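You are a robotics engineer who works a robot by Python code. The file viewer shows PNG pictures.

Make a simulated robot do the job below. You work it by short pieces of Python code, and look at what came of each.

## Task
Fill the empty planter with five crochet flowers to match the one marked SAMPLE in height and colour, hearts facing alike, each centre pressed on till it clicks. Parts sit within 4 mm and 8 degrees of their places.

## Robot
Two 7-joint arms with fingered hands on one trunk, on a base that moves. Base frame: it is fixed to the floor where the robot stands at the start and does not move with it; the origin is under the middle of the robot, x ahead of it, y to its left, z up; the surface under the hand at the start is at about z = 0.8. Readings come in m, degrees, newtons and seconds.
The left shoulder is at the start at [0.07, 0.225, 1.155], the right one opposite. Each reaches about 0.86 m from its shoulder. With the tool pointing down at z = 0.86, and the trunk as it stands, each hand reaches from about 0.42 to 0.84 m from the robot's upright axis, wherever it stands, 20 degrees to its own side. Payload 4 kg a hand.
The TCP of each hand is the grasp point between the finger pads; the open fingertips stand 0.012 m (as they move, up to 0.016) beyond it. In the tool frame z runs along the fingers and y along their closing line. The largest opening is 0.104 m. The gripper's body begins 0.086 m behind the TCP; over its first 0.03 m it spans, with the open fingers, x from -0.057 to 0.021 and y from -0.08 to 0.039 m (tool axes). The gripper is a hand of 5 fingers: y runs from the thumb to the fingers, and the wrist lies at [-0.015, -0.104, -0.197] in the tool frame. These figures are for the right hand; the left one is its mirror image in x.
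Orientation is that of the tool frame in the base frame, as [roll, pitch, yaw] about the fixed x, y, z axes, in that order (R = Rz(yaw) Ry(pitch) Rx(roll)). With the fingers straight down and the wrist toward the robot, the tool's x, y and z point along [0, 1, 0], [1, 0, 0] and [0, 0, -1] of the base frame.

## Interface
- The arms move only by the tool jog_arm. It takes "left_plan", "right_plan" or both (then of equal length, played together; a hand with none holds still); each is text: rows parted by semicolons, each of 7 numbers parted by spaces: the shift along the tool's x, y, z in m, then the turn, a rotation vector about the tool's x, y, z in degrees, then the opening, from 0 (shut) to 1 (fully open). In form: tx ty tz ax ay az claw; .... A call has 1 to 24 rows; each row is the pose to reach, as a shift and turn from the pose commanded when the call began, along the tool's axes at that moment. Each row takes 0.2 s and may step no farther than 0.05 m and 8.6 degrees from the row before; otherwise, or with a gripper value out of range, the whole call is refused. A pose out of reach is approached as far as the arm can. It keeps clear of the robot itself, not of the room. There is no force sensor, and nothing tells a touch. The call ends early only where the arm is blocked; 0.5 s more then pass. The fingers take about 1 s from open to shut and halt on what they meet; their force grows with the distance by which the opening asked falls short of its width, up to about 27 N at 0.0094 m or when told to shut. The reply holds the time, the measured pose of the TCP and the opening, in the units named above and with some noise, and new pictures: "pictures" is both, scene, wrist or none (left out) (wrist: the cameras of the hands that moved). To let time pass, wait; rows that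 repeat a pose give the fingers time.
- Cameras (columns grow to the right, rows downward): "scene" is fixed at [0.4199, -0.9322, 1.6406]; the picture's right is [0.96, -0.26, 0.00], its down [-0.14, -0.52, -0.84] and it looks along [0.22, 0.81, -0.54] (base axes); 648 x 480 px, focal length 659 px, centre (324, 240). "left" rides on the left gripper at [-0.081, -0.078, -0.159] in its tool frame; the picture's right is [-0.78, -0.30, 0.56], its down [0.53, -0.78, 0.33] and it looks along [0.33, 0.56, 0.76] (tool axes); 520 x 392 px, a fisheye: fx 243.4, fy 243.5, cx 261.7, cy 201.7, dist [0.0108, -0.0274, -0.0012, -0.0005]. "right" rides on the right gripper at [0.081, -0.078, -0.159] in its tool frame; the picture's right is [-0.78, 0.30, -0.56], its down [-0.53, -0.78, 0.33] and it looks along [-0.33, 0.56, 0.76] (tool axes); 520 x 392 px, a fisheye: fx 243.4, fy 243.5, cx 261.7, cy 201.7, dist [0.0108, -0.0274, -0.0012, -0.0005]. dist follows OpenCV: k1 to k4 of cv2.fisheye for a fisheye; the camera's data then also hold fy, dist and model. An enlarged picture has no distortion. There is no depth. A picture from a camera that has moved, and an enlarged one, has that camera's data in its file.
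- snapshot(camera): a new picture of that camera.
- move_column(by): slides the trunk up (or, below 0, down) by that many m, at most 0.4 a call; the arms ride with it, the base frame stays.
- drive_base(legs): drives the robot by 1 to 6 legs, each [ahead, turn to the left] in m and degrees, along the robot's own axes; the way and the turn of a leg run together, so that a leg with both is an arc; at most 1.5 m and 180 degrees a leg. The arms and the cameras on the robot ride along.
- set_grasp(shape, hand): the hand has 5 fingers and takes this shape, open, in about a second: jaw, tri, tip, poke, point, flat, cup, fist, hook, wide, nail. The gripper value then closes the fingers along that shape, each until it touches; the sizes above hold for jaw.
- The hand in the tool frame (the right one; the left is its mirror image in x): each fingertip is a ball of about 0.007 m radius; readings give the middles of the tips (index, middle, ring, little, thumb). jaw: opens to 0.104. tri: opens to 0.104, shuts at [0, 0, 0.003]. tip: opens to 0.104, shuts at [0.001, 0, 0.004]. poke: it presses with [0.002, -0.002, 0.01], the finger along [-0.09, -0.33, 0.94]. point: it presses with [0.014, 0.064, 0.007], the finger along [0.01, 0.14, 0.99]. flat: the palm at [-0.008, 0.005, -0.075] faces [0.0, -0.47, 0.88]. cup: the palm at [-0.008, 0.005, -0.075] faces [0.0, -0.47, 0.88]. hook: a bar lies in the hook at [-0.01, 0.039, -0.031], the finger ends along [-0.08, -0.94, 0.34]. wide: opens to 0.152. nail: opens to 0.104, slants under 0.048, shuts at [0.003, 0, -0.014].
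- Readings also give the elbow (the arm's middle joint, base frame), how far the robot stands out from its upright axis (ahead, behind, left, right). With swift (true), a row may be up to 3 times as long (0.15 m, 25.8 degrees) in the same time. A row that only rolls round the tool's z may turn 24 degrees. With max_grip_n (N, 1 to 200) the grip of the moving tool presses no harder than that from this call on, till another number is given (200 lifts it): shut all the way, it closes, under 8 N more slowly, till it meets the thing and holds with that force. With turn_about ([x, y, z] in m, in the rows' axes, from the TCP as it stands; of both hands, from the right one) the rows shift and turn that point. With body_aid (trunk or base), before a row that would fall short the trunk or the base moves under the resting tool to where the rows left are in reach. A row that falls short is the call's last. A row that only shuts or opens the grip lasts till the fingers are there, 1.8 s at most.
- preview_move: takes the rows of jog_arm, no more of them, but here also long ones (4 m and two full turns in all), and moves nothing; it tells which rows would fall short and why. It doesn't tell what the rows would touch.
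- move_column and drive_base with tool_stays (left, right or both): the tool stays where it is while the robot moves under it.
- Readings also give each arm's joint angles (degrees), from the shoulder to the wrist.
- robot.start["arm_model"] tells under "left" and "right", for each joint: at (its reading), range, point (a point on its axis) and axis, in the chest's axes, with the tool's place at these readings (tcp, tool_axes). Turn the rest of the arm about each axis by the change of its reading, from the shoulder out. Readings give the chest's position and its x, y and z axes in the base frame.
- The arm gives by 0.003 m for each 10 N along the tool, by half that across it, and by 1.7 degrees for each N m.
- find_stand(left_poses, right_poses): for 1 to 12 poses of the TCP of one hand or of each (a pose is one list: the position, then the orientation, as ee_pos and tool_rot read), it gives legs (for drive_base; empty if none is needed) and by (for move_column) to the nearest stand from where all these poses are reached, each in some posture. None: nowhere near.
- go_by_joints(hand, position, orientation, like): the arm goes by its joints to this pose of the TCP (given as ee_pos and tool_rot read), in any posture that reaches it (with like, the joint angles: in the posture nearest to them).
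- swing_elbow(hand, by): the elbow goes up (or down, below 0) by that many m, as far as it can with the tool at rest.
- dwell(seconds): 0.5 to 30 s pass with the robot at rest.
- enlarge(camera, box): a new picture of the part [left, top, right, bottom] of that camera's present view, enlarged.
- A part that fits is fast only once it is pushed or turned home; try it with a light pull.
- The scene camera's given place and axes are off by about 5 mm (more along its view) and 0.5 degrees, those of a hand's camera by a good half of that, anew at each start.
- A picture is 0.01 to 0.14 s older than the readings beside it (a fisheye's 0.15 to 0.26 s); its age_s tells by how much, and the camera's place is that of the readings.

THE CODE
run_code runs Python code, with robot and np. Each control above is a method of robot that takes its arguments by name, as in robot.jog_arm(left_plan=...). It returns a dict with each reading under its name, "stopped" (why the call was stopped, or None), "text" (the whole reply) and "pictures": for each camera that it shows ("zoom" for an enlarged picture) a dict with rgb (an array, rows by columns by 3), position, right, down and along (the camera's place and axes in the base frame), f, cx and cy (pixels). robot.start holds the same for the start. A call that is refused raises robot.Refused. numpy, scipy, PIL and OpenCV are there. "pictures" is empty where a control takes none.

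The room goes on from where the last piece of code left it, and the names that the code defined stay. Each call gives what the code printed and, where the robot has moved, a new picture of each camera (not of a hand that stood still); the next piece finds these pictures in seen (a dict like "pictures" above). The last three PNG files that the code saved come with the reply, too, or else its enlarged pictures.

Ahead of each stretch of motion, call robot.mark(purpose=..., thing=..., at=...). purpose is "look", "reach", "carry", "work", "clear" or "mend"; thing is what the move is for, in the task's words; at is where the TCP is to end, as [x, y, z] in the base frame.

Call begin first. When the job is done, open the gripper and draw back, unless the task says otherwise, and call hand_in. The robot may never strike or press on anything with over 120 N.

Request:
begin()

```text
The code runs in /workdir/runs/start0.
time: 0.0
left_ee_pos: [0.3748, 0.3926, 1.0576]
left_tool_rot: [180.0, 0.0, 90.0]
left_finger_gap: 0.1037
left_shape: jaw
left_fingertips: [[-0.0066, 0.0583, 0.0032], [0.0113, 0.0589, 0.0041], [0.028, 0.0598, 0.0004], [0.0433, 0.0566, -0.0189], [0.0004, -0.0582, 0.0025]]
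left_joint angles: [7.3, 63.2, 35.3, 133.8, 74.7, -107.6, 26.8]
left_elbow: [0.1027, 0.5259, 1.0205]
right_ee_pos: [0.567, 0.003, 1.133]
right_tool_rot: [-180.0, 0.0, 90.1]
right_finger_gap: 0.1034
right_shape: jaw
right_fingertips: [[0.0063, 0.058, 0.0027], [-0.0108, 0.0596, 0.0033], [-0.0284, 0.059, -0.0004], [-0.0428, 0.0572, -0.0188], [0.0, -0.0584, 0.0015]]
right_joint angles: [100.7, 15.0, -72.6, 90.3, -115.6, 99.3, -110.8]
right_elbow: [0.392, -0.2916, 1.2213]
trunk travel left (down, up): [-0.65, 0.29]
robot x, y, heading: [0.0034, 0.001, -0.0]
stands out: [0.643, 0.27, 0.602, 0.362]
chest position: [-0.0006, -0.0008, 1.1544]
chest axes: [[1.0, 0.0, -0.0002], [0.0, 1.0, -0.0002], [0.0002, 0.0002, 1.0]]
at 0 s; pictures: scene, right, left
```

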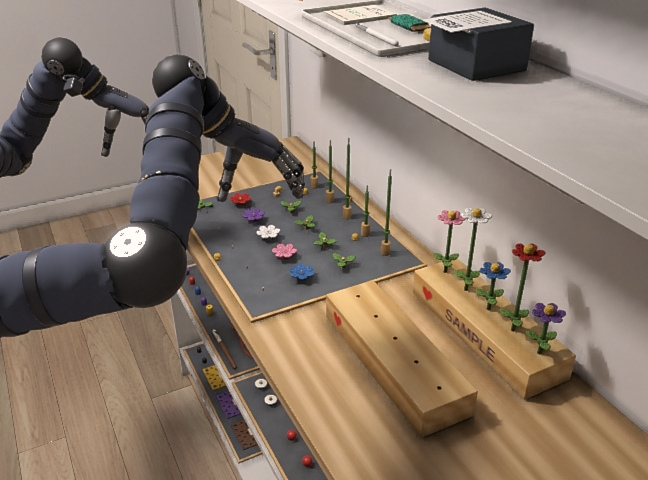

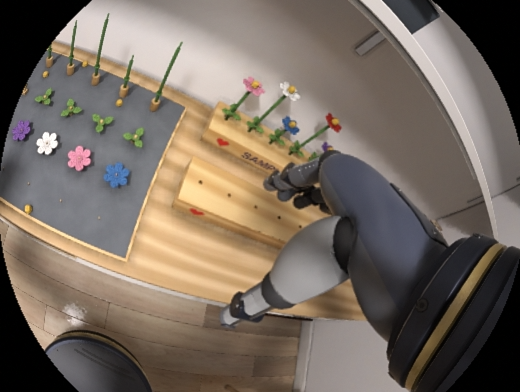

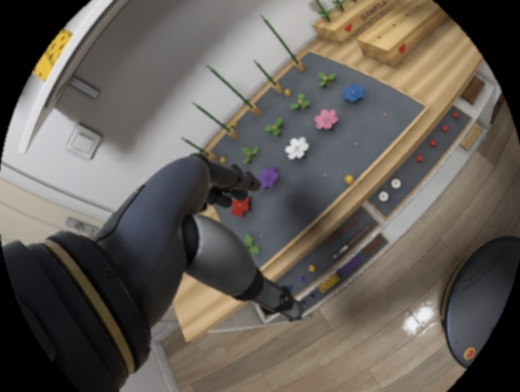

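```python
import numpy as np, cv2, json
from PIL import Image
print(robot.start.keys())
for k,v in robot.start['pictures'].items():
    print(k,{a:b for a,b in v.items() if a!='rgb'})
print(robot.start['arm_model'])
Z={}
def zoom(cam,box,name):
    r=robot.enlarge(camera=cam,box=box)
    p=r['pictures']['zoom']; Z[name]=p
    Image.fromarray(p['rgb']).save(name+'.png')
    print(name,p['rgb'].shape,{a:b for a,b in p.items() if a!='rgb'})
    return p
zoom('scene',[410,190,590,370],'z_sample')
zoom('scene',[280,125,420,275],'z_stems')
zoom('scene',[190,175,370,310],'z_mat')
```

```text
dict_keys(['stopped', 'text', 'time', 'left_ee_pos', 'left_tool_rot', 'left_finger_gap', 'left_shape', 'left_fingertips', 'left_joint angles', 'left_elbow', 'right_ee_pos', 'right_tool_rot', 'right_finger_gap', 'right_shape', 'right_fingertips', 'right_joint angles', 'right_elbow', 'trunk travel left (down, up)', 'robot x, y, heading', 'stands out', 'chest position', 'chest axes', 'pictures', 'arm_model'])
scene {'position': array([ 0.4199, -0.9322,  1.6406]), 'right': array([ 0.9646, -0.2636,  0.    ]), 'down': array([-0.1422, -0.5204, -0.842 ]), 'along': array([ 0.2219,  0.8122, -0.5395]), 'f': 659.4, 'cx': 324.0, 'cy': 240.0, 'age_s': 0.043}
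right {'position': array([0.4889, 0.0852, 1.2916]), 'right': array([ 0.2972, -0.7763,  0.5559]), 'down': array([-0.7767, -0.5352, -0.3322]), 'along': array([ 0.5554, -0.333 , -0.762 ]), 'f': 243.4, 'cx': 261.7, 'cy': 201.7, 'fy': 243.5, 'dist': array([ 0.0108, -0.0274, -0.0012, -0.0005]), 'model': 'fisheye', 'age_s': 0.175}
left {'position': array([0.2943, 0.3123, 1.2173]), 'right': array([-0.2962, -0.7761, -0.5568]), 'down': array([-0.777 ,  0.5347, -0.3319]), 'along': array([ 0.5554,  0.3345, -0.7614]), 'f': 243.4, 'cx': 261.7, 'cy': 201.7, 'fy': 243.5, 'dist': array([ 0.0108, -0.0274, -0.0012, -0.0005]), 'model': 'fisheye', 'age_s': 0.211}
{'left': {'at': [7.28, 63.21, 35.32, 133.8, 74.65, -107.6, 26.8], 'range': [[-66.0, 170.0], [-23.0, 147.0], [-147.0, 147.0], [2.0, 144.0], [-164.0, 164.0], [-115.0, 115.0], [-172.0, 172.0]], 'point': [[0.0698, 0.1548, 0.0001], [0.0698, 0.2248, 0.0001], [0.0755, 0.3132, -0.0441], [0.1036, 0.5246, -0.1351], [0.164, 0.4985, -0.0582], [0.2689, 0.4078, 0.1006], [0.302, 0.4078, 0.0567]], 'axis': [[0.0, -1.0, -0.0002], [0.9919, 0.0, 0.1268], [-0.0572, -0.8927, 0.4469], [0.6658, -0.3677, -0.6493], [-0.4974, 0.4299, -0.7535], [-0.3601, -0.8925, -0.2716], [-0.6019, -0.0001, 0.7986]], 'slides': [False, False, False, False, False, False, False], 'tcp': [0.3733, 0.3929, -0.0966], 'tool_axes': [[0.0001, 1.0, 0.0002], [1.0, -0.0001, 0.0001], [0.0001, 0.0002, -1.0]]}, 'right': {'at': [100.74, 15.05, -72.56, 90.26, -115.6, 99.28, -110.82], 'range': [[-66.0, 170.0], [-23.0, 147.0], [-147.0, 147.0], [2.0, 144.0], [-164.0, 164.0], [-115.0, 115.0], [-172.0, 172.0]], 'point': [[0.0698, -0.1552, 0.0001], [0.0698, -0.2252, 0.0], [0.1637, -0.2509, 0.0179], [0.3866, -0.2925, 0.0663], [0.4238, -0.2061, 0.1037], [0.4624, -0.0116, 0.1753], [0.4955, -0.0116, 0.1314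]], 'axis': [[0.0, -1.0, -0.0002], [0.1866, 0.0002, -0.9824], [0.9488, -0.2597, 0.1801], [-0.2545, -0.2896, 0.9227], [0.1831, 0.9224, 0.34], [-0.7464, 0.3555, -0.5626], [0.6019, 0.0001, -0.7986]], 'slides': [False, False, False, False, False, False, False], 'tcp': [0.5669, 0.0034, -0.0219], 'tool_axes': [[0.0, 1.0, 0.0002], [1.0, 0.0, 0.0001], [0.0001, 0.0002, -1.0]]}}
z_sample (480, 648, 3) {'position': array([ 0.4199, -0.9322,  1.6406]), 'right': array([ 0.9646, -0.2636,  0.    ]), 'down': array([-0.1422, -0.5204, -0.842 ]), 'along': array([ 0.2219,  0.8122, -0.5395]), 'f': 1758.4, 'cx': -145.3, 'cy': 133.3, 'age_s': 0.043}
z_stems (480, 648, 3) {'position': array([ 0.4199, -0.9322,  1.6406]), 'right': array([ 0.9646, -0.2636,  0.    ]), 'down': array([-0.1422, -0.5204, -0.842 ]), 'along': array([ 0.2219,  0.8122, -0.5395]), 'f': 2110.1, 'cx': 240.8, 'cy': 368.0, 'age_s': 0.043}
z_mat (480, 648, 3) {'position': array([ 0.4199, -0.9322,  1.6406]), 'right': array([ 0.9646, -0.2636,  0.    ]), 'down': array([-0.1422, -0.5204, -0.842 ]), 'along': array([ 0.2219,  0.8122, -0.5395]), 'f': 2344.5, 'cx': 480.4, 'cy': 231.1, 'age_s': 0.043}
at 0 s; pictures: z_sample.png, z_stems.png, z_mat.png
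```

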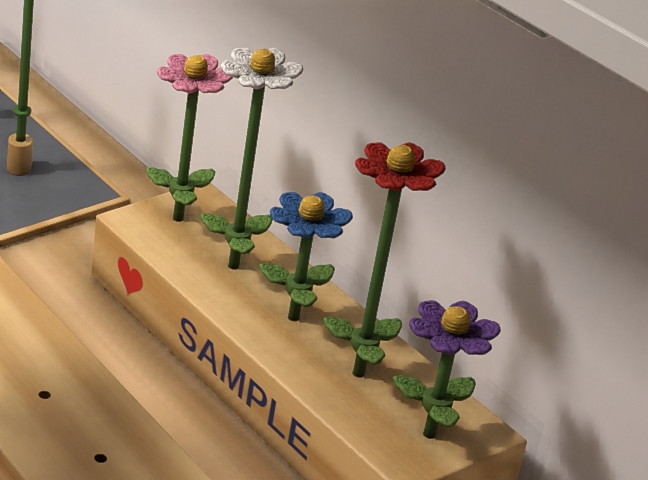

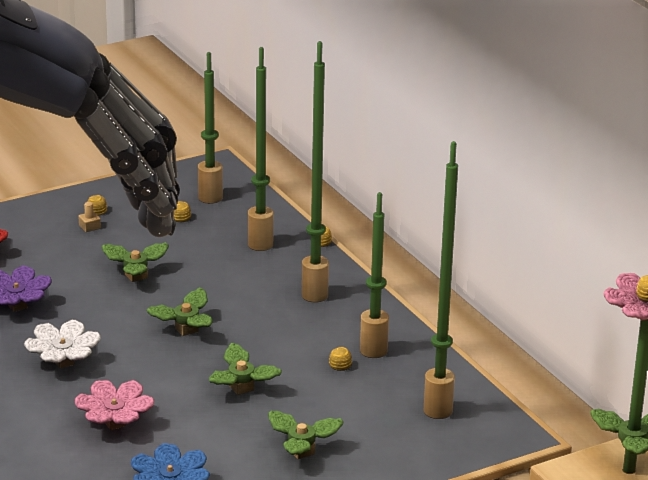

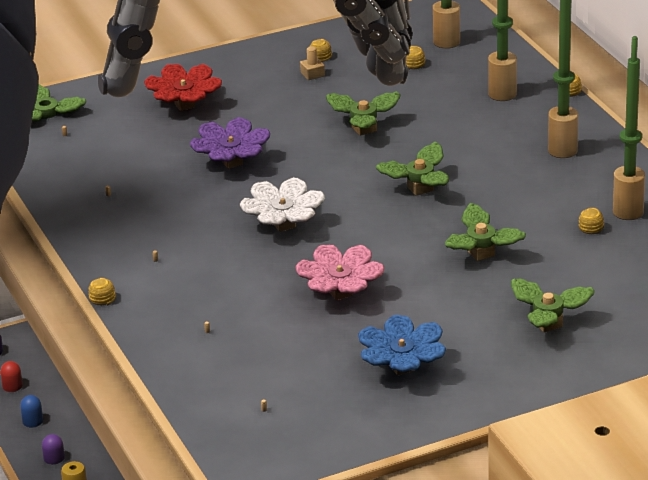

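```python
zoom('scene',[265,170,345,230],'z1')
zoom('scene',[180,180,260,270],'z2')
zoom('scene',[310,270,490,440],'z3')
```

```text
z1 (480, 648, 3) {'position': array([ 0.4199, -0.9322,  1.6406]), 'right': array([ 0.9646, -0.2636,  0.    ]), 'down': array([-0.1422, -0.5204, -0.842 ]), 'along': array([ 0.2219,  0.8122, -0.5395]), 'f': 5275.2, 'cx': 476.0, 'cy': 560.0, 'age_s': 0.043}
z2 (480, 648, 3) {'position': array([ 0.4199, -0.9322,  1.6406]), 'right': array([ 0.9646, -0.2636,  0.    ]), 'down': array([-0.1422, -0.5204, -0.842 ]), 'along': array([ 0.2219,  0.8122, -0.5395]), 'f': 3516.8, 'cx': 878.7, 'cy': 320.0, 'age_s': 0.043}
z3 (480, 648, 3) {'position': array([ 0.4199, -0.9322,  1.6406]), 'right': array([ 0.9646, -0.2636,  0.    ]), 'down': array([-0.1422, -0.5204, -0.842 ]), 'along': array([ 0.2219,  0.8122, -0.5395]), 'f': 1861.8, 'cx': 109.4, 'cy': -84.7, 'age_s': 0.043}
at 0 s; pictures: z1.png, z2.png, z3.png
```

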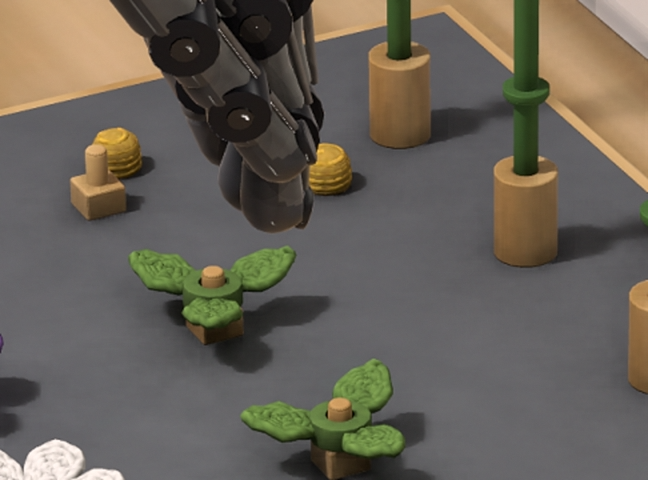

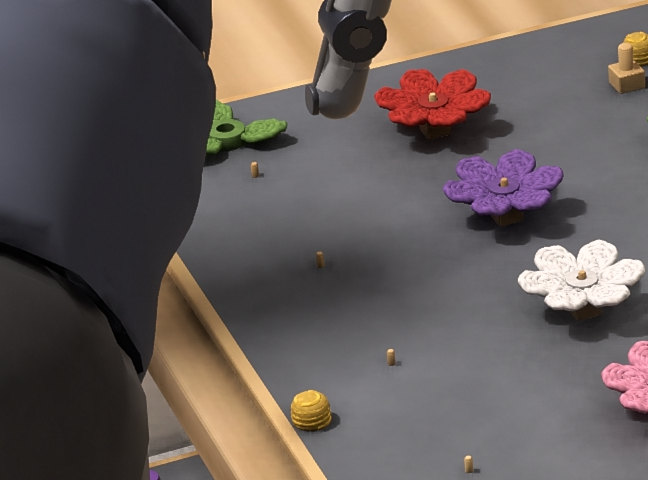

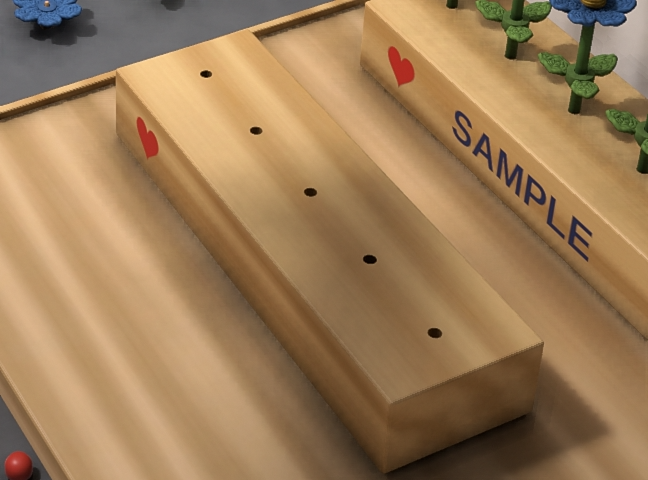

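```python
zoom('right',[0,10,200,220],'z4')
zoom('right',[160,60,360,260],'z5')
zoom('left',[170,20,400,280],'z6')
```

```text
z4 (520, 520, 3) {'position': array([0.4889, 0.0852, 1.2916]), 'right': array([ 0.2972, -0.7763,  0.5559]), 'down': array([-0.7767, -0.5352, -0.3322]), 'along': array([ 0.5554, -0.333 , -0.762 ]), 'f': 227.5, 'cx': 487.7, 'cy': 487.7, 'age_s': 0.175}
z5 (520, 520, 3) {'position': array([0.4889, 0.0852, 1.2916]), 'right': array([ 0.2972, -0.7763,  0.5559]), 'down': array([-0.7767, -0.5352, -0.3322]), 'along': array([ 0.5554, -0.333 , -0.762 ]), 'f': 520.7, 'cx': 264.9, 'cy': 377.0, 'age_s': 0.175}
z6 (520, 520, 3) {'position': array([0.2943, 0.3123, 1.2173]), 'right': array([-0.2962, -0.7761, -0.5568]), 'down': array([-0.777 ,  0.5347, -0.3319]), 'along': array([ 0.5554,  0.3345, -0.7614]), 'f': 348.6, 'cx': 199.7, 'cy': 388.4, 'age_s': 0.211}
at 0 s; pictures: z4.png, z5.png, z6.png
```

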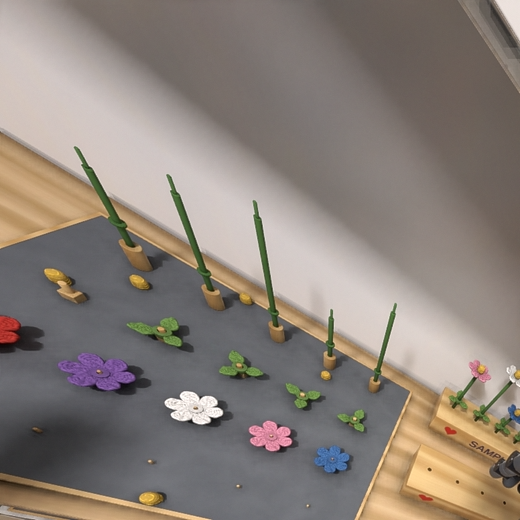

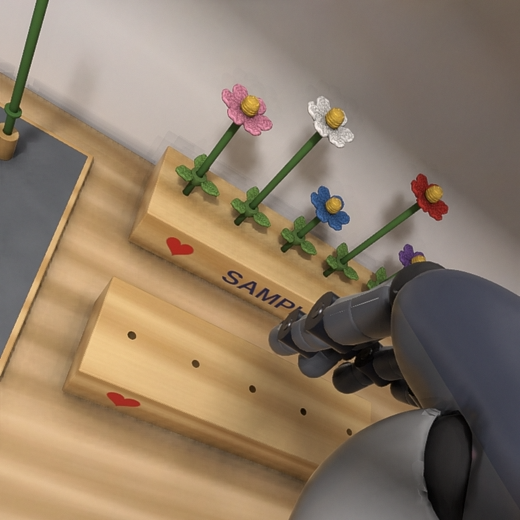

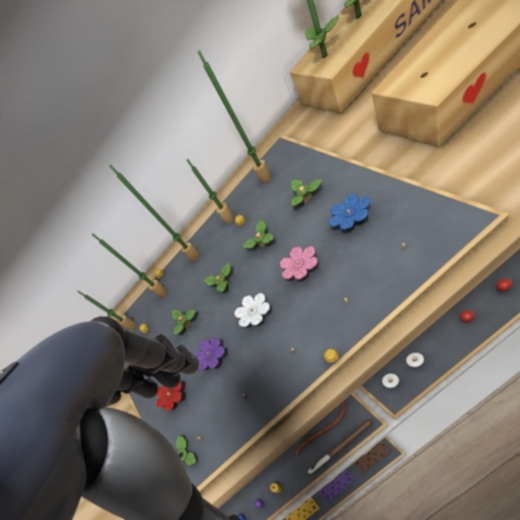

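```python
from scipy.spatial.transform import Rotation as Rot
from scipy.optimize import least_squares
from PIL import ImageDraw
np.set_printoptions(precision=4,suppress=True,linewidth=160)
def camR(p):
    R=np.array([p['right'],p['down'],p['along']]).T
    U,_,Vt=np.linalg.svd(R); return U@Vt
def ray(p,uv):
    u,v=uv
    x=(u-p['cx'])/p['f']; y=(v-p['cy'])/p.get('fy',p['f'])
    if p.get('model')=='fisheye':
        td=np.hypot(x,y); k=p['dist']; t=td
        for _ in range(20):
            t=td/(1+k[0]*t**2+k[1]*t**4+k[2]*t**6+k[3]*t**8)
        s=np.sin(t)/max(td,1e-9); d=np.array([x*s,y*s,np.cos(t)])
    else:
        d=np.array([x,y,1.]); d/=np.linalg.norm(d)
    return np.array(p['position']),camR(p)@d
def proj(p,X):
    X=np.asarray(X,float); one=X.ndim==1; X=np.atleast_2d(X)
    c=(X-np.array(p['position']))@camR(p)
    if p.get('model')=='fisheye':
        r=np.hypot(c[:,0],c[:,1]); t=np.arctan2(r,c[:,2]); k=p['dist']
        td=t*(1+k[0]*t**2+k[1]*t**4+k[2]*t**6+k[3]*t**8)
        o=np.c_[p['cx']+p['f']*td*c[:,0]/r, p['cy']+p['fy']*td*c[:,1]/r]
    else:
        o=np.c_[p['cx']+p['f']*c[:,0]/c[:,2], p['cy']+p.get('fy',p['f'])*c[:,1]/c[:,2]]
    return o[0] if one else o
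def onz(p,uv,z):
    o,d=ray(p,uv); return o+d*(z-o[2])/d[2]
def tri(*obs):
    A=np.zeros((3,3)); b=np.zeros(3); rs=[]
    for p,uv in obs:
        o,d=ray(p,uv); M=np.eye(3)-np.outer(d,d); A+=M; b+=M@o; rs.append((o,d))
    X=np.linalg.solve(A,b)
    return X,[round(float(np.linalg.norm(np.cross(X-o,d)))*1000,2) for o,d in rs]
def zq(cam,box,name):
    r=robot.enlarge(camera=cam,box=[int(round(b)) for b in box])
    p=r['pictures']['zoom']; Z[name]=p
    return p
def show(name,p=None,pts=None,scale=1,out=None,grid=False):
    p=p or Z[name]
    im=Image.fromarray(p['rgb'])
    if scale!=1: im=im.resize((int(im.width*scale),int(im.height*scale)),Image.BICUBIC)
    d=ImageDraw.Draw(im)
    if grid:
        for x in range(0,p['rgb'].shape[1],50):
            d.line([(x*scale,0),(x*scale,6)],fill=(255,255,0)); d.text((x*scale+2,6),str(x),fill=(255,255,0))
        for y in range(0,p['rgb'].shape[0],50):
            d.line([(0,y*scale),(6,y*scale)],fill=(255,255,0)); d.text((8,y*scale-4),str(y),fill=(255,255,0))
    if pts is not None:
        for q in np.atleast_2d(proj(p,np.array(pts))):
            u,v=(q+0.5)*scale-0.5
            d.line([(u-3,v),(u+3,v)],fill=(0,255,255)); d.line([(u,v-3),(u,v+3)],fill=(0,255,255))
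    im.save((out or name)+'.png')
S0=robot.start['pictures']
# first estimates
print('hole1',tri((Z['z3'],(206,74)),(Z['z5'],(131.5,335.5)),(Z['z6'],(424,74.5))))
print('hole2',tri((Z['z3'],(256,131)),(Z['z5'],(195.5,363.5)),(Z['z6'],(472,25.5))))
print('hole3',tri((Z['z3'],(310,192)),(Z['z5'],(252,389))))
print('hole4',tri((Z['z3'],(369.5,259.5)),(Z['z5'],(303.5,411.5))))
print('hole5',tri((Z['z3'],(434.5,333)),(Z['z5'],(349,432))))
for n,a,b in [('s1',(209,52),(76,147)),('s2',(261,47),(168,175)),('s3',(320,42),(254.5,201)),('s4',(380,193),(331,309.5)),('s5',(453.5,142),(395,303))]:
    print(n,tri((Z['z_stems'],a),(Z['z4'],b)))
for n,a,b in [('pink',(196,66),(250,105)),('white',(263,61),(335,117)),('blue',(311,207),(334,205)),('red',(401,157),(434,193))]:
    print(n,tri((Z['z_sample'],a),(Z['z5'],b)))
for n,a,b in [('pink',(178,219),(186,193)),('white',(234,267),(237,223)),('blue',(293,319),(284,250)),('red',(359,375),(326,273))]:
    print(n,tri((Z['z_sample'],a),(Z['z5'],b)))
for n,a,b in [('blue',(402,342),(333,458)),('pink',(339,268),(270,435)),('white',(282,201),(195,406)),('purple',(230,139),(99,371))]:
    print(n,tri((Z['z_mat'],a),(Z['z4'],b)))
for n,a,b in [('L5',(548,297),(353,420)),('L4',(481,227),(303,395)),('L3',(420,163),(239,366)),('L2',(363,104),(161,329))]:
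    print(n,tri((Z['z_mat'],a),(Z['z4'],b)))
for n,a,b in [('c1',(320,49),(55,274)),('c2',(414,57),(139,282)),('c3',(571,85),(245,298)),('c4',(591,220),(326,375)),('c5',(102,291),(151,498))]:
    print(n,tri((Z['z_mat'],a),(Z['z4'],b)))
```

```text
hole1 (array([0.754 , 0.0358, 0.8601]), [3.34, 4.57, 3.78])
hole2 (array([ 0.7675, -0.0314,  0.8594]), [3.15, 4.13, 3.46])
hole3 (array([ 0.7819, -0.0962,  0.8553]), [1.83, 1.83])
hole4 (array([ 0.795 , -0.1643,  0.8559]), [1.97, 1.97])
hole5 (array([ 0.808 , -0.2316,  0.8559]), [1.71, 1.71])
s1 (array([0.815 , 0.6049, 0.9344]), [4.68, 4.68])
s2 (array([0.8321, 0.5117, 0.9767]), [4.42, 4.42])
s3 (array([0.8502, 0.4198, 1.018 ]), [4.45, 4.45])
s4 (array([0.8705, 0.3327, 0.9349]), [3.56, 3.56])
s5 (array([0.8877, 0.2414, 1.0178]), [3.95, 3.95])
pink (array([0.9528, 0.0691, 0.9935]), [3.33, 3.33])
white (array([0.967 , 0.0011, 1.0342]), [3.62, 3.62])
blue (array([ 0.9808, -0.0658,  0.9538]), [3.05, 3.05])
red (array([ 0.9953, -0.1327,  1.0347]), [2.95, 2.95])
pink (array([0.9536, 0.069 , 0.8561]), [2.99, 2.99])
white (array([0.9682, 0.0014, 0.8559]), [2.73, 2.73])
blue (array([ 0.9815, -0.0666,  0.8569]), [3.15, 3.15])
red (array([ 0.9975, -0.1331,  0.8567]), [3.73, 3.73])
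blue (array([0.682 , 0.1988, 0.8191]), [2.59, 2.59])
pink (array([0.6633, 0.2938, 0.815 ]), [2.07, 2.07])
white (array([0.6454, 0.3871, 0.8125]), [2.81, 2.81])
purple (array([0.6261, 0.4807, 0.8101]), [2.02, 2.02])
L5 (array([0.7792, 0.2213, 0.8187]), [0.59, 0.59])
L4 (array([0.7615, 0.3093, 0.8206]), [2.51, 2.51])
L3 (array([0.7437, 0.4033, 0.8172]), [2.04, 2.04])
L2 (array([0.726 , 0.4976, 0.8152]), [2.96, 2.96])
c1 (array([0.7215, 0.624 , 0.7956]), [3.9, 3.9])
c2 (array([0.7845, 0.583 , 0.8011]), [3.41, 3.41])
c3 (array([0.885 , 0.5081, 0.8035]), [4.07, 4.07])
c4 (array([0.8405, 0.3197, 0.8074]), [3.25, 3.25])
c5 (array([0.5136, 0.3284, 0.8001]), [0.05, 0.05])
at 0 s; pictures: none, as the robot has not moved
```

```python
for i in range(4):
    r=robot.snapshot(camera='right')
    p=r['pictures']['right']
    print({k:v for k,v in r.items() if k not in('pictures','text')},p['position'],p['along'],p['right'])
print(r['text'])
def zat(cam,X,half,name,base=None):
    p=base or robot.snapshot(camera=cam)['pictures'][cam]
    u,v=proj(p,X)
    H,W=p['rgb'].shape[:2]
    hw=half*(1.35 if cam=='scene' else 1)
    b=[max(0,u-hw),max(0,v-half),min(W,u+hw),min(H,v+half)]
    return zq(cam,b,name)
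zq('scene',[425,195,505,255],'a1'); show('a1',scale=1.5)
zq('scene',[500,290,590,360],'a2'); show('a2',scale=1.5)
zq('scene',[325,215,405,275],'a3'); show('a3',scale=1.5)
```

```text
{'stopped': None, 'taken': ''} [0.4889 0.0852 1.2916] [ 0.5554 -0.333  -0.762 ] [ 0.2972 -0.7763  0.5559]
{'stopped': None, 'taken': ''} [0.4889 0.0852 1.2916] [ 0.5554 -0.333  -0.762 ] [ 0.2972 -0.7763  0.5559]
{'stopped': None, 'taken': ''} [0.4889 0.0852 1.2916] [ 0.5554 -0.333  -0.762 ] [ 0.2972 -0.7763  0.5559]
{'stopped': None, 'taken': ''} [0.4889 0.0852 1.2916] [ 0.5554 -0.333  -0.762 ] [ 0.2972 -0.7763  0.5559]
taken
at 0 s; pictures: a1.png, a2.png, a3.png
```

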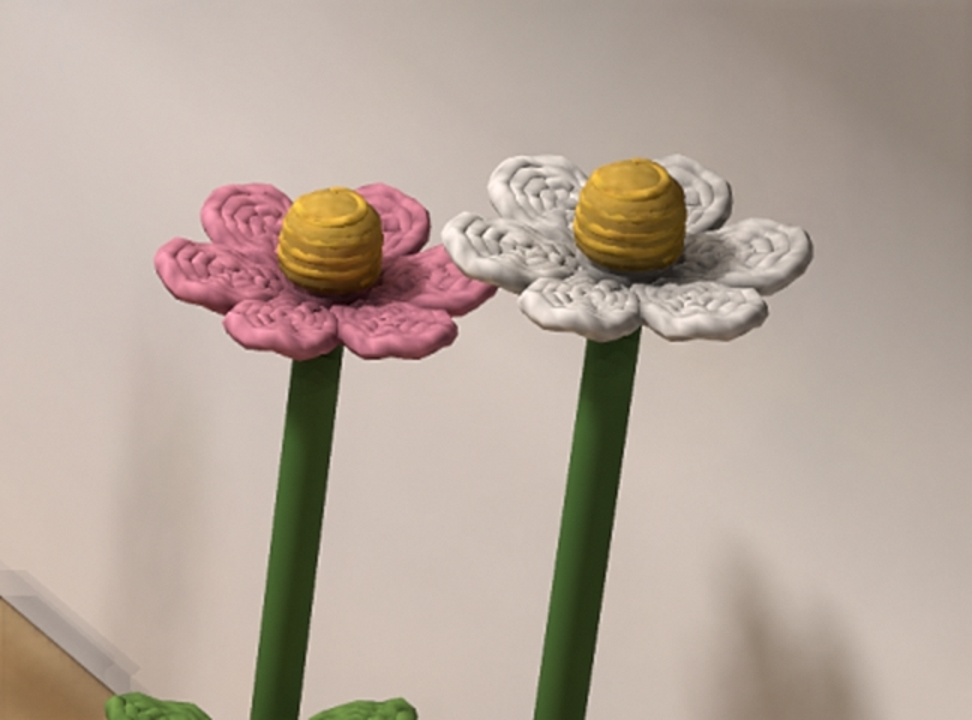

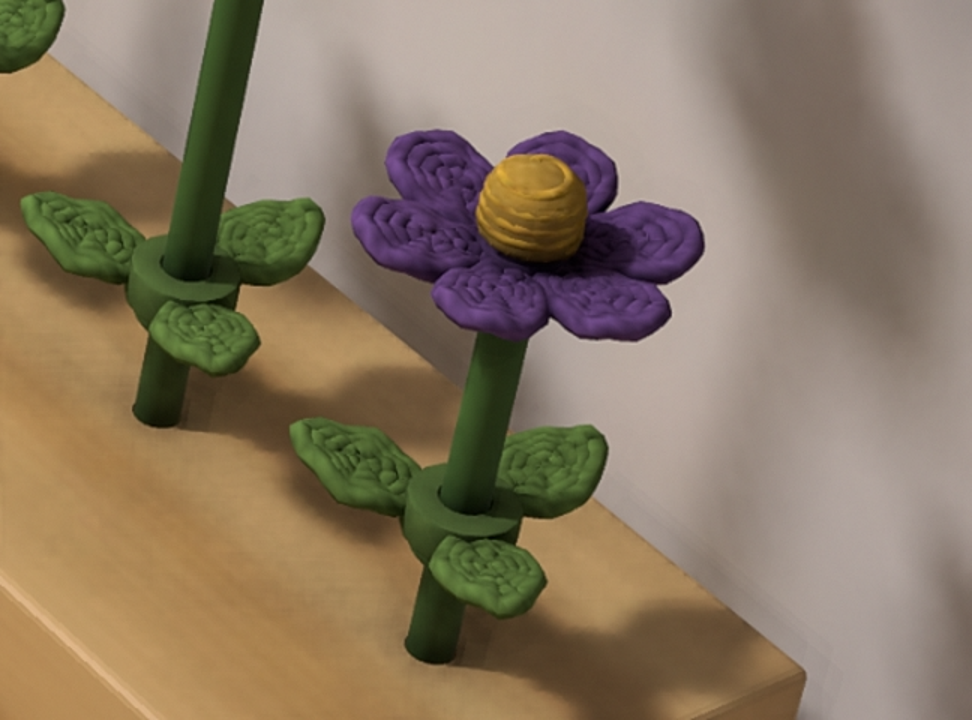

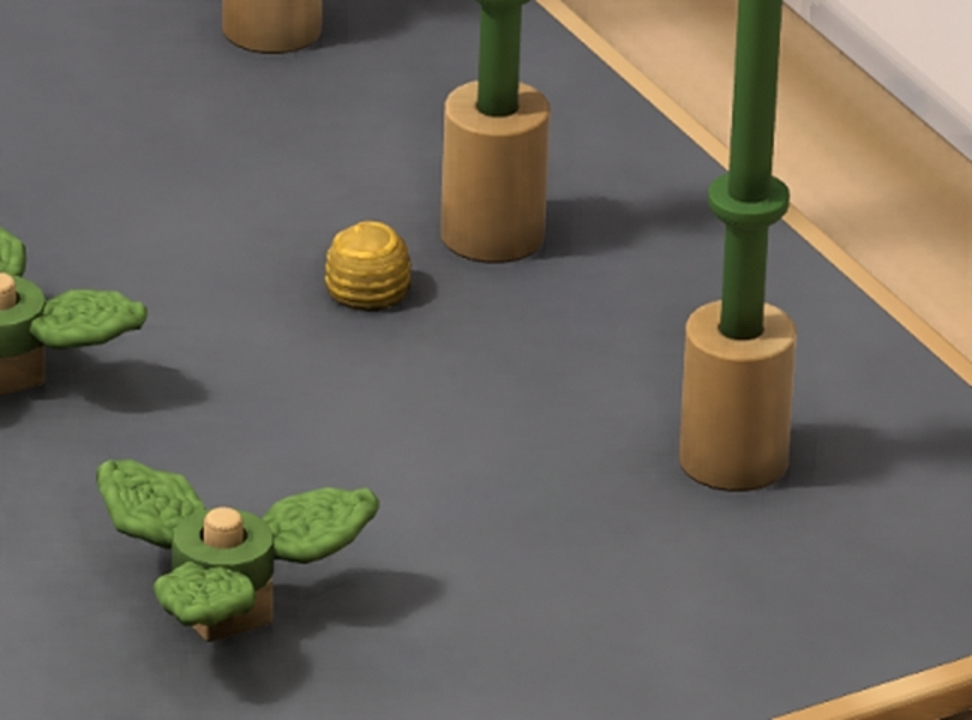

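```python
for c in ['scene','right','left']:
    show(c,S0[c],scale=2,out='full_'+c,grid=True)
```

```text
at 0 s; pictures: full_scene.png, full_right.png, full_left.png
```

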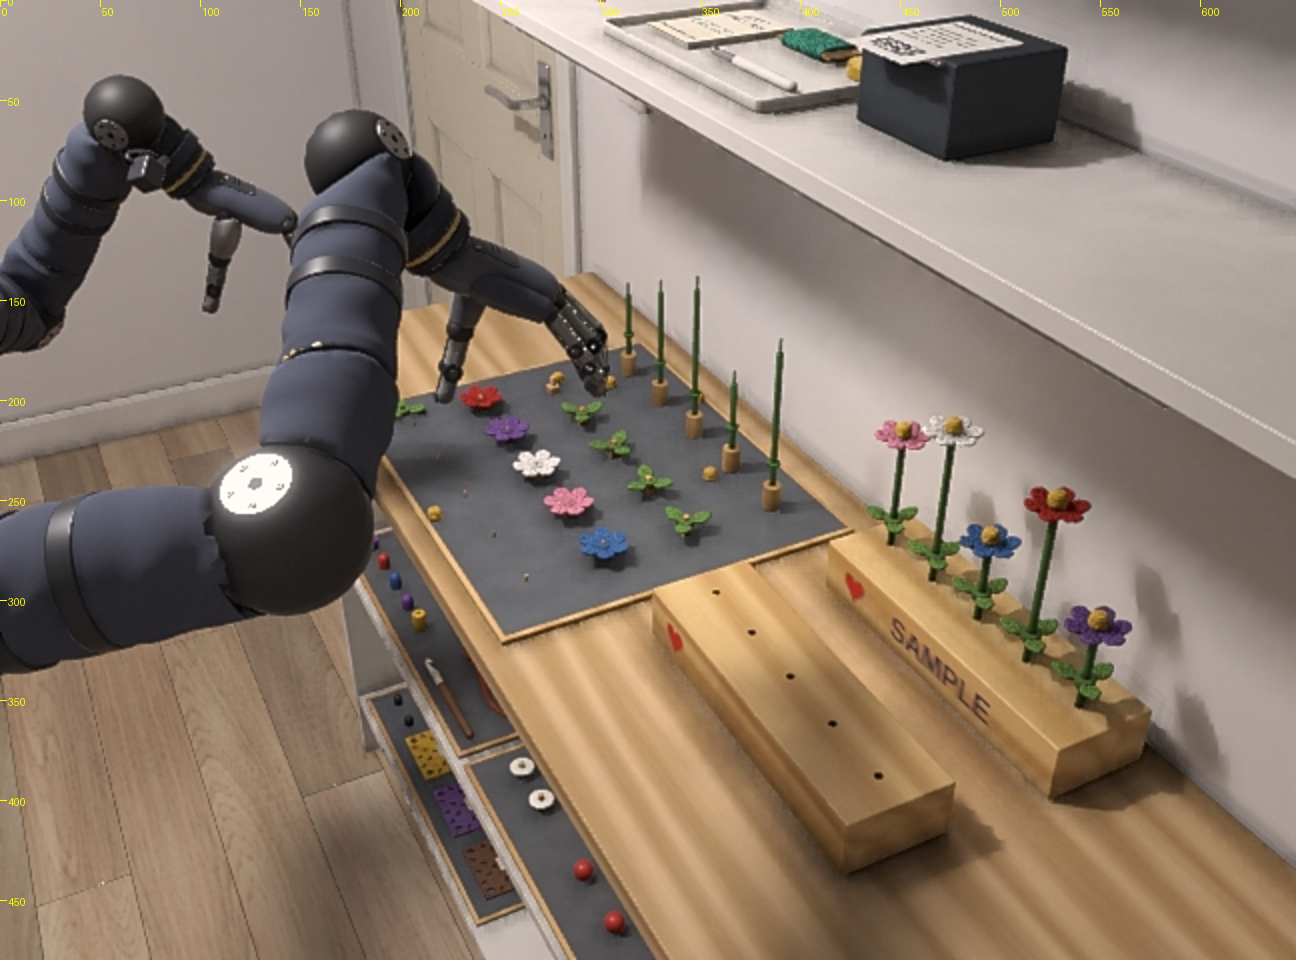

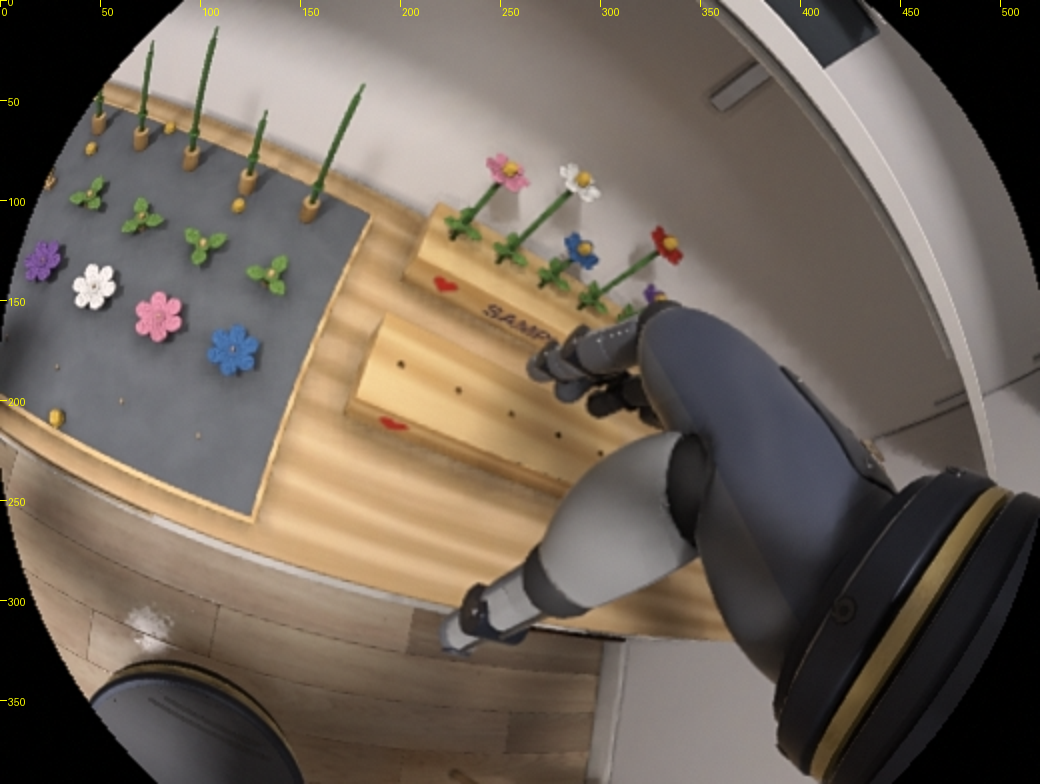

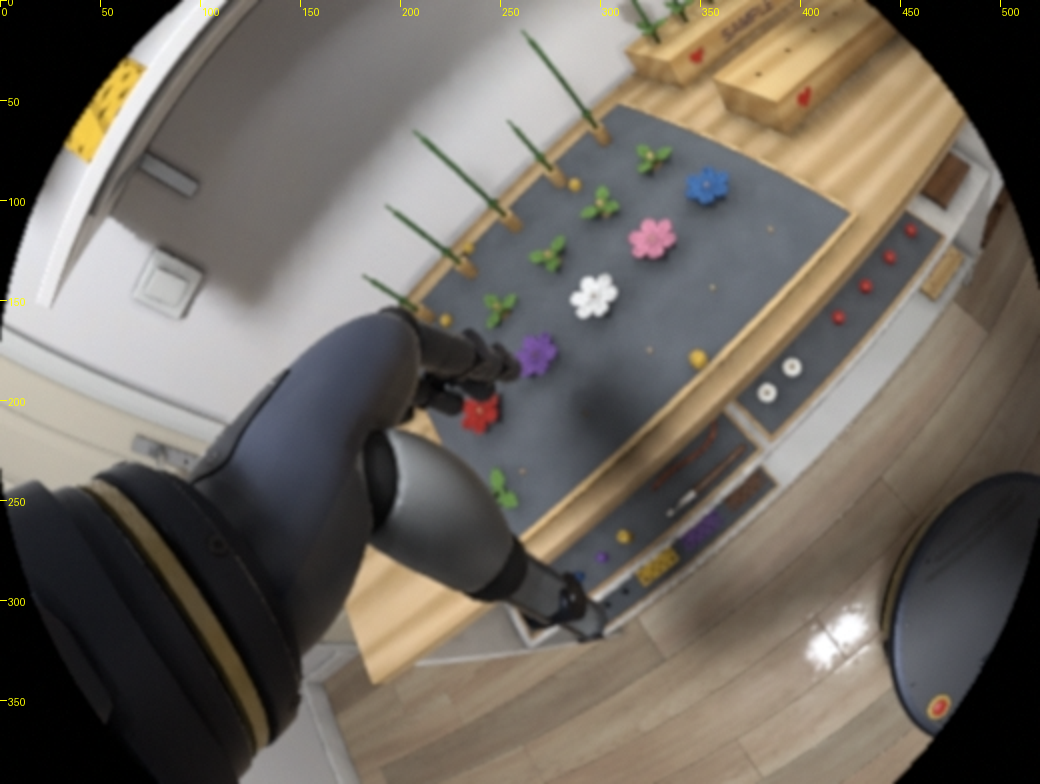

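```python
sc,rc,lc=S0['scene'],S0['right'],S0['left']
h=lambda u,v:(u/2-0.25,v/2-0.25)
print('table edge scene',onz(sc,h(660,950),0.795),onz(sc,h(480,680),0.795),onz(sc,h(400,545),0.795))
print('table edge left',onz(lc,h(372,684),0.795),onz(lc,h(735,400),0.795),onz(lc,h(930,170),0.795))
print('table edge right',onz(rc,h(150,512),0.795),onz(rc,h(700,638),0.795))
print('mat corners',tri((sc,h(503,641)),(rc,h(255,520)),(lc,h(855,214))),tri((sc,h(853,530)),(rc,h(371,215)),(lc,h(617,102))))
print('rack things',tri((sc,h(521,767)),(lc,h(767,392))),tri((sc,h(583,870)),(lc,h(838,317))),tri((sc,h(428,755)),(lc,h(657,566))),tri((sc,h(467,764)),(lc,h(773,446))))
# shelf front edge = intersection of planes
def plane(p,a,b):
    o,d1=ray(p,a); _,d2=ray(p,b); n=np.cross(d1,d2); n/=np.linalg.norm(n); return n,n@o
n1,c1=plane(sc,h(490,2),h(1290,443))
n2,c2=plane(rc,h(760,2),h(990,420))
n3,c3=plane(lc,h(37,300),h(180,15))
for y in(-0.3,0,0.3,0.6):
    for (n,c) in((n2,c2),(n3,c3)):
        A=np.array([[n1[0],n1[2]],[n[0],n[2]]]); b=np.array([c1-n1[1]*y,c-n[1]*y]); print(y,np.linalg.solve(A,b),end=' | ')
    print()
n1,c1=plane(sc,h(478,5),h(1290,475))
n2,c2=plane(rc,h(735,2),h(985,440))
for y in(-0.3,0,0.3,0.6):
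    A=np.array([[n1[0],n1[2]],[n2[0],n2[2]]]); b=np.array([c1-n1[1]*y,c2-n2[1]*y]); print('under',y,np.linalg.solve(A,b))
print('wall',onz(sc,h(1290,865),0.795),onz(sc,h(595,272),0.795))
print('base rim',onz(lc,h(885,640),0.2),onz(lc,h(960,490),0.2),onz(rc,h(160,660),0.2),onz(rc,h(280,740),0.2))
print('bracket',tri((sc,h(648,112)),(lc,h(195,188))))
```

```text
table edge scene [ 0.601  -0.3028  0.795 ] [0.5178 0.0406 0.795 ] [0.4683 0.2858 0.795 ]
table edge left [0.3696 0.8415 0.795 ] [0.4709 0.3002 0.795 ] [ 0.5513 -0.0514  0.795 ]
table edge right [0.5015 0.1859 0.795 ] [ 0.6641 -0.5726  0.795 ]
mat corners (array([0.5512, 0.0849, 0.806 ]), [4.84, 4.72, 4.38]) (array([0.9571, 0.1734, 0.8066]), [4.69, 7.12, 5.61])
rack things (array([0.5816, 0.2393, 0.4749]), [4.05, 4.05]) (array([0.6191, 0.0646, 0.473 ]), [3.76, 3.76]) (array([0.4868, 0.6125, 0.1656]), [2.9, 2.9]) (array([0.5136, 0.2774, 0.4563]), [2.66, 2.66])
-0.3 [0.8327 1.3053] | -0.3 [0.8088 1.3198] | 
0 [0.7704 1.303 ] | 0 [0.7556 1.312 ] | 
0.3 [0.708  1.3006] | 0.3 [0.7024 1.3041] | 
0.6 [0.6457 1.2983] | 0.6 [0.6491 1.2962] | 
under -0.3 [0.8305 1.2918]
under 0 [0.7663 1.292 ]
under 0.3 [0.7021 1.2921]
under 0.6 [0.6379 1.2923]
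wall [ 1.1198 -0.3588  0.795 ] [0.8471 0.9513 0.795 ]
base rim [0.1102 0.2405 0.2   ] [ 0.2757 -0.0355  0.2   ] [0.2461 0.1532 0.2   ] [ 0.2062 -0.145   0.2   ]
bracket (array([0.8368, 0.6094, 1.1684]), [16.81, 16.81])
at 0 s; pictures: none, as the robot has not moved
```

```python
zq('left',[215,180,290,260],'b1'); show('b1',scale=1.5)
zq('right',[75,110,160,195],'b2'); show('b2',scale=1.5)
zq('left',[280,55,370,145],'b3'); show('b3',scale=1.5)
for k in('b1','b2','b3'): print({a:b for a,b in Z[k].items() if a!='rgb'})
```

```text
{'position': array([0.2943, 0.3123, 1.2173]), 'right': array([-0.2962, -0.7761, -0.5568]), 'down': array([-0.777 ,  0.5347, -0.3319]), 'along': array([ 0.5554,  0.3345, -0.7614]), 'f': 1539.8, 'cx': 320.7, 'cy': 139.4, 'age_s': 0.211}
{'position': array([0.4889, 0.0852, 1.2916]), 'right': array([ 0.2972, -0.7763,  0.5559]), 'down': array([-0.7767, -0.5352, -0.3322]), 'along': array([ 0.5554, -0.333 , -0.762 ]), 'f': 864.0, 'cx': 902.8, 'cy': 494.0, 'age_s': 0.175}
{'position': array([0.2943, 0.3123, 1.2173]), 'right': array([-0.2962, -0.7761, -0.5568]), 'down': array([-0.777 ,  0.5347, -0.3319]), 'along': array([ 0.5554,  0.3345, -0.7614]), 'f': 1012.7, 'cx': -59.8, 'cy': 760.5, 'age_s': 0.211}
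at 0 s; pictures: b1.png, b2.png, b3.png
```

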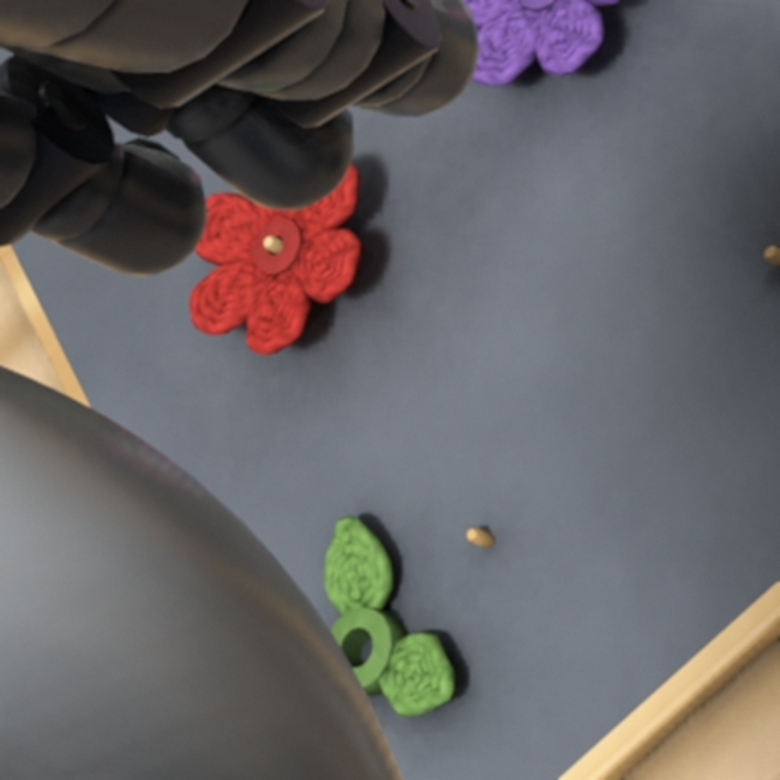

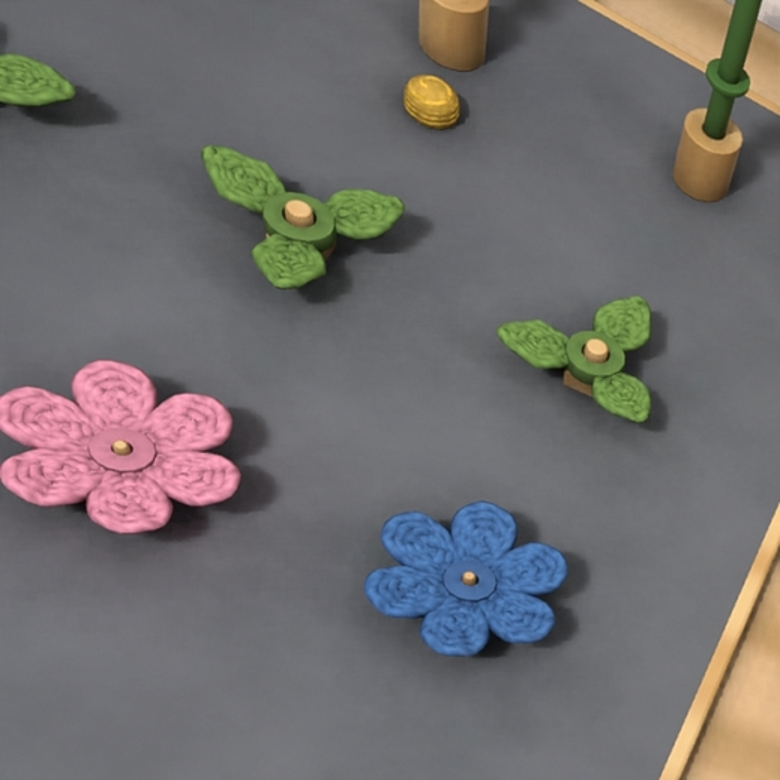

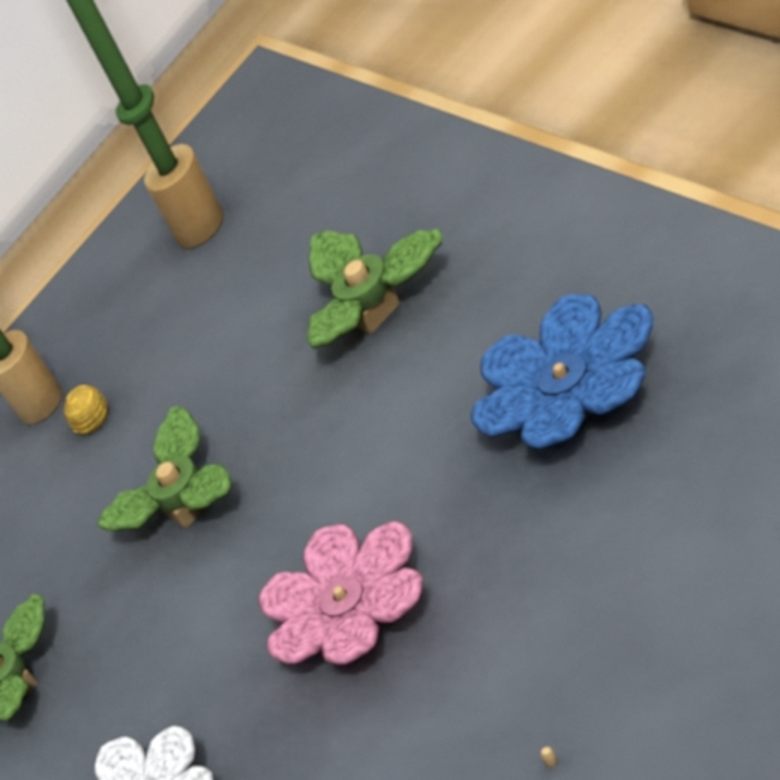

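```python
AM=robot.start['arm_model']
def Rv(a,deg): return Rot.from_rotvec(np.array(a)/np.linalg.norm(a)*np.radians(deg)).as_matrix()
def fk(side,q,full=False):
    m=AM[side]; R=np.eye(3); t=np.zeros(3); pts=[];axs=[]
    for i in range(7):
        p=np.array(m['point'][i]); a=np.array(m['axis'][i])
        pts.append(R@p+t); axs.append(R@a)
        Ri=Rv(a,q[i]-m['at'][i]); ti=p-Ri@p
        t=R@ti+t; R=R@Ri
    P=R@np.array(m['tcp'])+t; T=R@np.array(m['tool_axes']).T
    return (P,T,np.array(pts),np.array(axs)) if full else (P,T)
def ori(psi,th=0,pitch=0):
    # psi: azimuth of the closing line; th: lean about it (+: tool x goes down); pitch: fingers swing forward
    c,s=np.cos(np.radians(psi)),np.sin(np.radians(psi))
    R=np.array([[-s,c,0],[c,s,0],[0,0,-1.]]).T
    return R@Rv([0,1,0],-th)@Rv([1,0,0],-pitch)
def rpy(R): return Rot.from_matrix(R).as_euler('xyz',degrees=True)
def fromrpy(e): return Rot.from_euler('xyz',e,degrees=True).as_matrix()
def ik(side,P,R,chest,q0,w=0.002):
    rg=np.array(AM[side]['range']); q0=np.clip(q0,rg[:,0]+1,rg[:,1]-1)
    mid=rg.mean(1); hr=(rg[:,1]-rg[:,0])/2
    def f(q):
        p,T=fk(side,q)
        return np.r_[(p+chest-P)*10,Rot.from_matrix(T@R.T).as_rotvec()*2,w*((q-mid)/hr)**3*10]
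    s=least_squares(f,q0,bounds=(rg[:,0],rg[:,1]))
    p,T,pts,_=fk(side,s.x,True)
    return s.x,np.linalg.norm(p+chest-P),pts[3]+chest,pts[5]+chest
print(ori(12,35))
chest=np.array([0.23,0,1.154])
qL=np.array(AM['left']['at']); 
for n,P,psi,th in [('s1',(0.815,0.605,0.91),57,30),('s3',(0.85,0.42,1.0),45,30),('s5',(0.888,0.241,1.0),30,30),('h5lo',(0.808,-0.23,0.885),12,30),('h5hi',(0.808,-0.23,1.0),12,10),('h4hi',(0.795,-0.164,1.06),12,30),('h1',(0.754,0.036,0.885),12,30),('h1hi',(0.754,0.036,1.02),12,0),
     ('c3',(0.885,0.508,0.81),30,10),('c1',(0.72,0.624,0.81),30,0),('c5',(0.514,0.328,0.81),12,0),('loose',(0.48,0.6,0.81),30,20),('red',(0.607,0.575,0.82),20,0),('blue',(0.68,0.2,0.82),12,0),('L5',(0.78,0.22,0.82),12,30)]:
    q,e,el,wr=ik('left',np.array(P),ori(psi,th),chest,qL)
    print(n,q.round(0),round(e,4),el.round(2),wr.round(2))
```

```text
[[-0.1703  0.9781  0.1193]
 [ 0.8013  0.2079 -0.561 ]
 [-0.5736  0.     -0.8192]]
s1 [ 27.  76. -27.  81.  57. -46.  73.] 0.0 [0.36 0.54 1.08] [0.66 0.58 1.07]
s3 [ 65.  72. -58.  99.  55. -62.  85.] 0.0 [0.41 0.53 1.11] [0.7  0.43 1.16]
s5 [ 74.  53. -67.  99.  52. -66.  87.] 0.0 [0.51 0.48 1.1 ] [0.74 0.29 1.16]
h5lo [ 68.  -8. -81.  72.  26. -69. 106.] 0.0 [0.6  0.16 1.04] [ 0.68 -0.14  1.05]
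h5hi [ 96. -20. -91.  56.  59. -81.  94.] 0.0 [0.6  0.09 1.19] [ 0.7  -0.2   1.19]
h4hi [ 97.   4. -86.  90.  54. -75. 112.] 0.0 [0.63 0.23 1.19] [ 0.67 -0.08  1.22]
h1 [ 50.  36. -65. 119.  27. -73.  95.] 0.0 [0.52 0.41 0.98] [0.63 0.12 1.05]
h1hi [ 112.   22. -103.  109.   71.  -85.  100.] 0.0 [0.59 0.33 1.27] [0.65 0.03 1.22]
c3 [ 50.  55. -50.  64.  53. -50.  41.] 0.0 [0.46 0.49 1.03] [0.77 0.5  1.  ]
c1 [ 21.  83. -40.  83.  60. -39.  43.] 0.0 [0.33 0.55 1.11] [0.62 0.58 1.01]
c5 [-39.  24.  25. 144.  29. -74.  17.] 0.022 [0.13 0.37 0.91] [0.42 0.35 0.99]
loose [-29.  26.  68. 103.  67. -79. -10.] 0.0 [0.16 0.39 0.9 ] [0.35 0.62 0.99]
red [-21.  41.  42. 108.  46. -73.   3.] 0.0 [0.23 0.45 0.92] [0.5  0.55 1.02]
blue [ 56.  55. -81. 130.  26. -85.  88.] 0.0 [0.47 0.48 1.04] [0.57 0.19 1.02]
L5 [ 27.  56. -42. 109.  41. -48.  68.] 0.0 [0.4  0.49 0.99] [0.65 0.31 0.98]
at 0 s; pictures: none, as the robot has not moved
```

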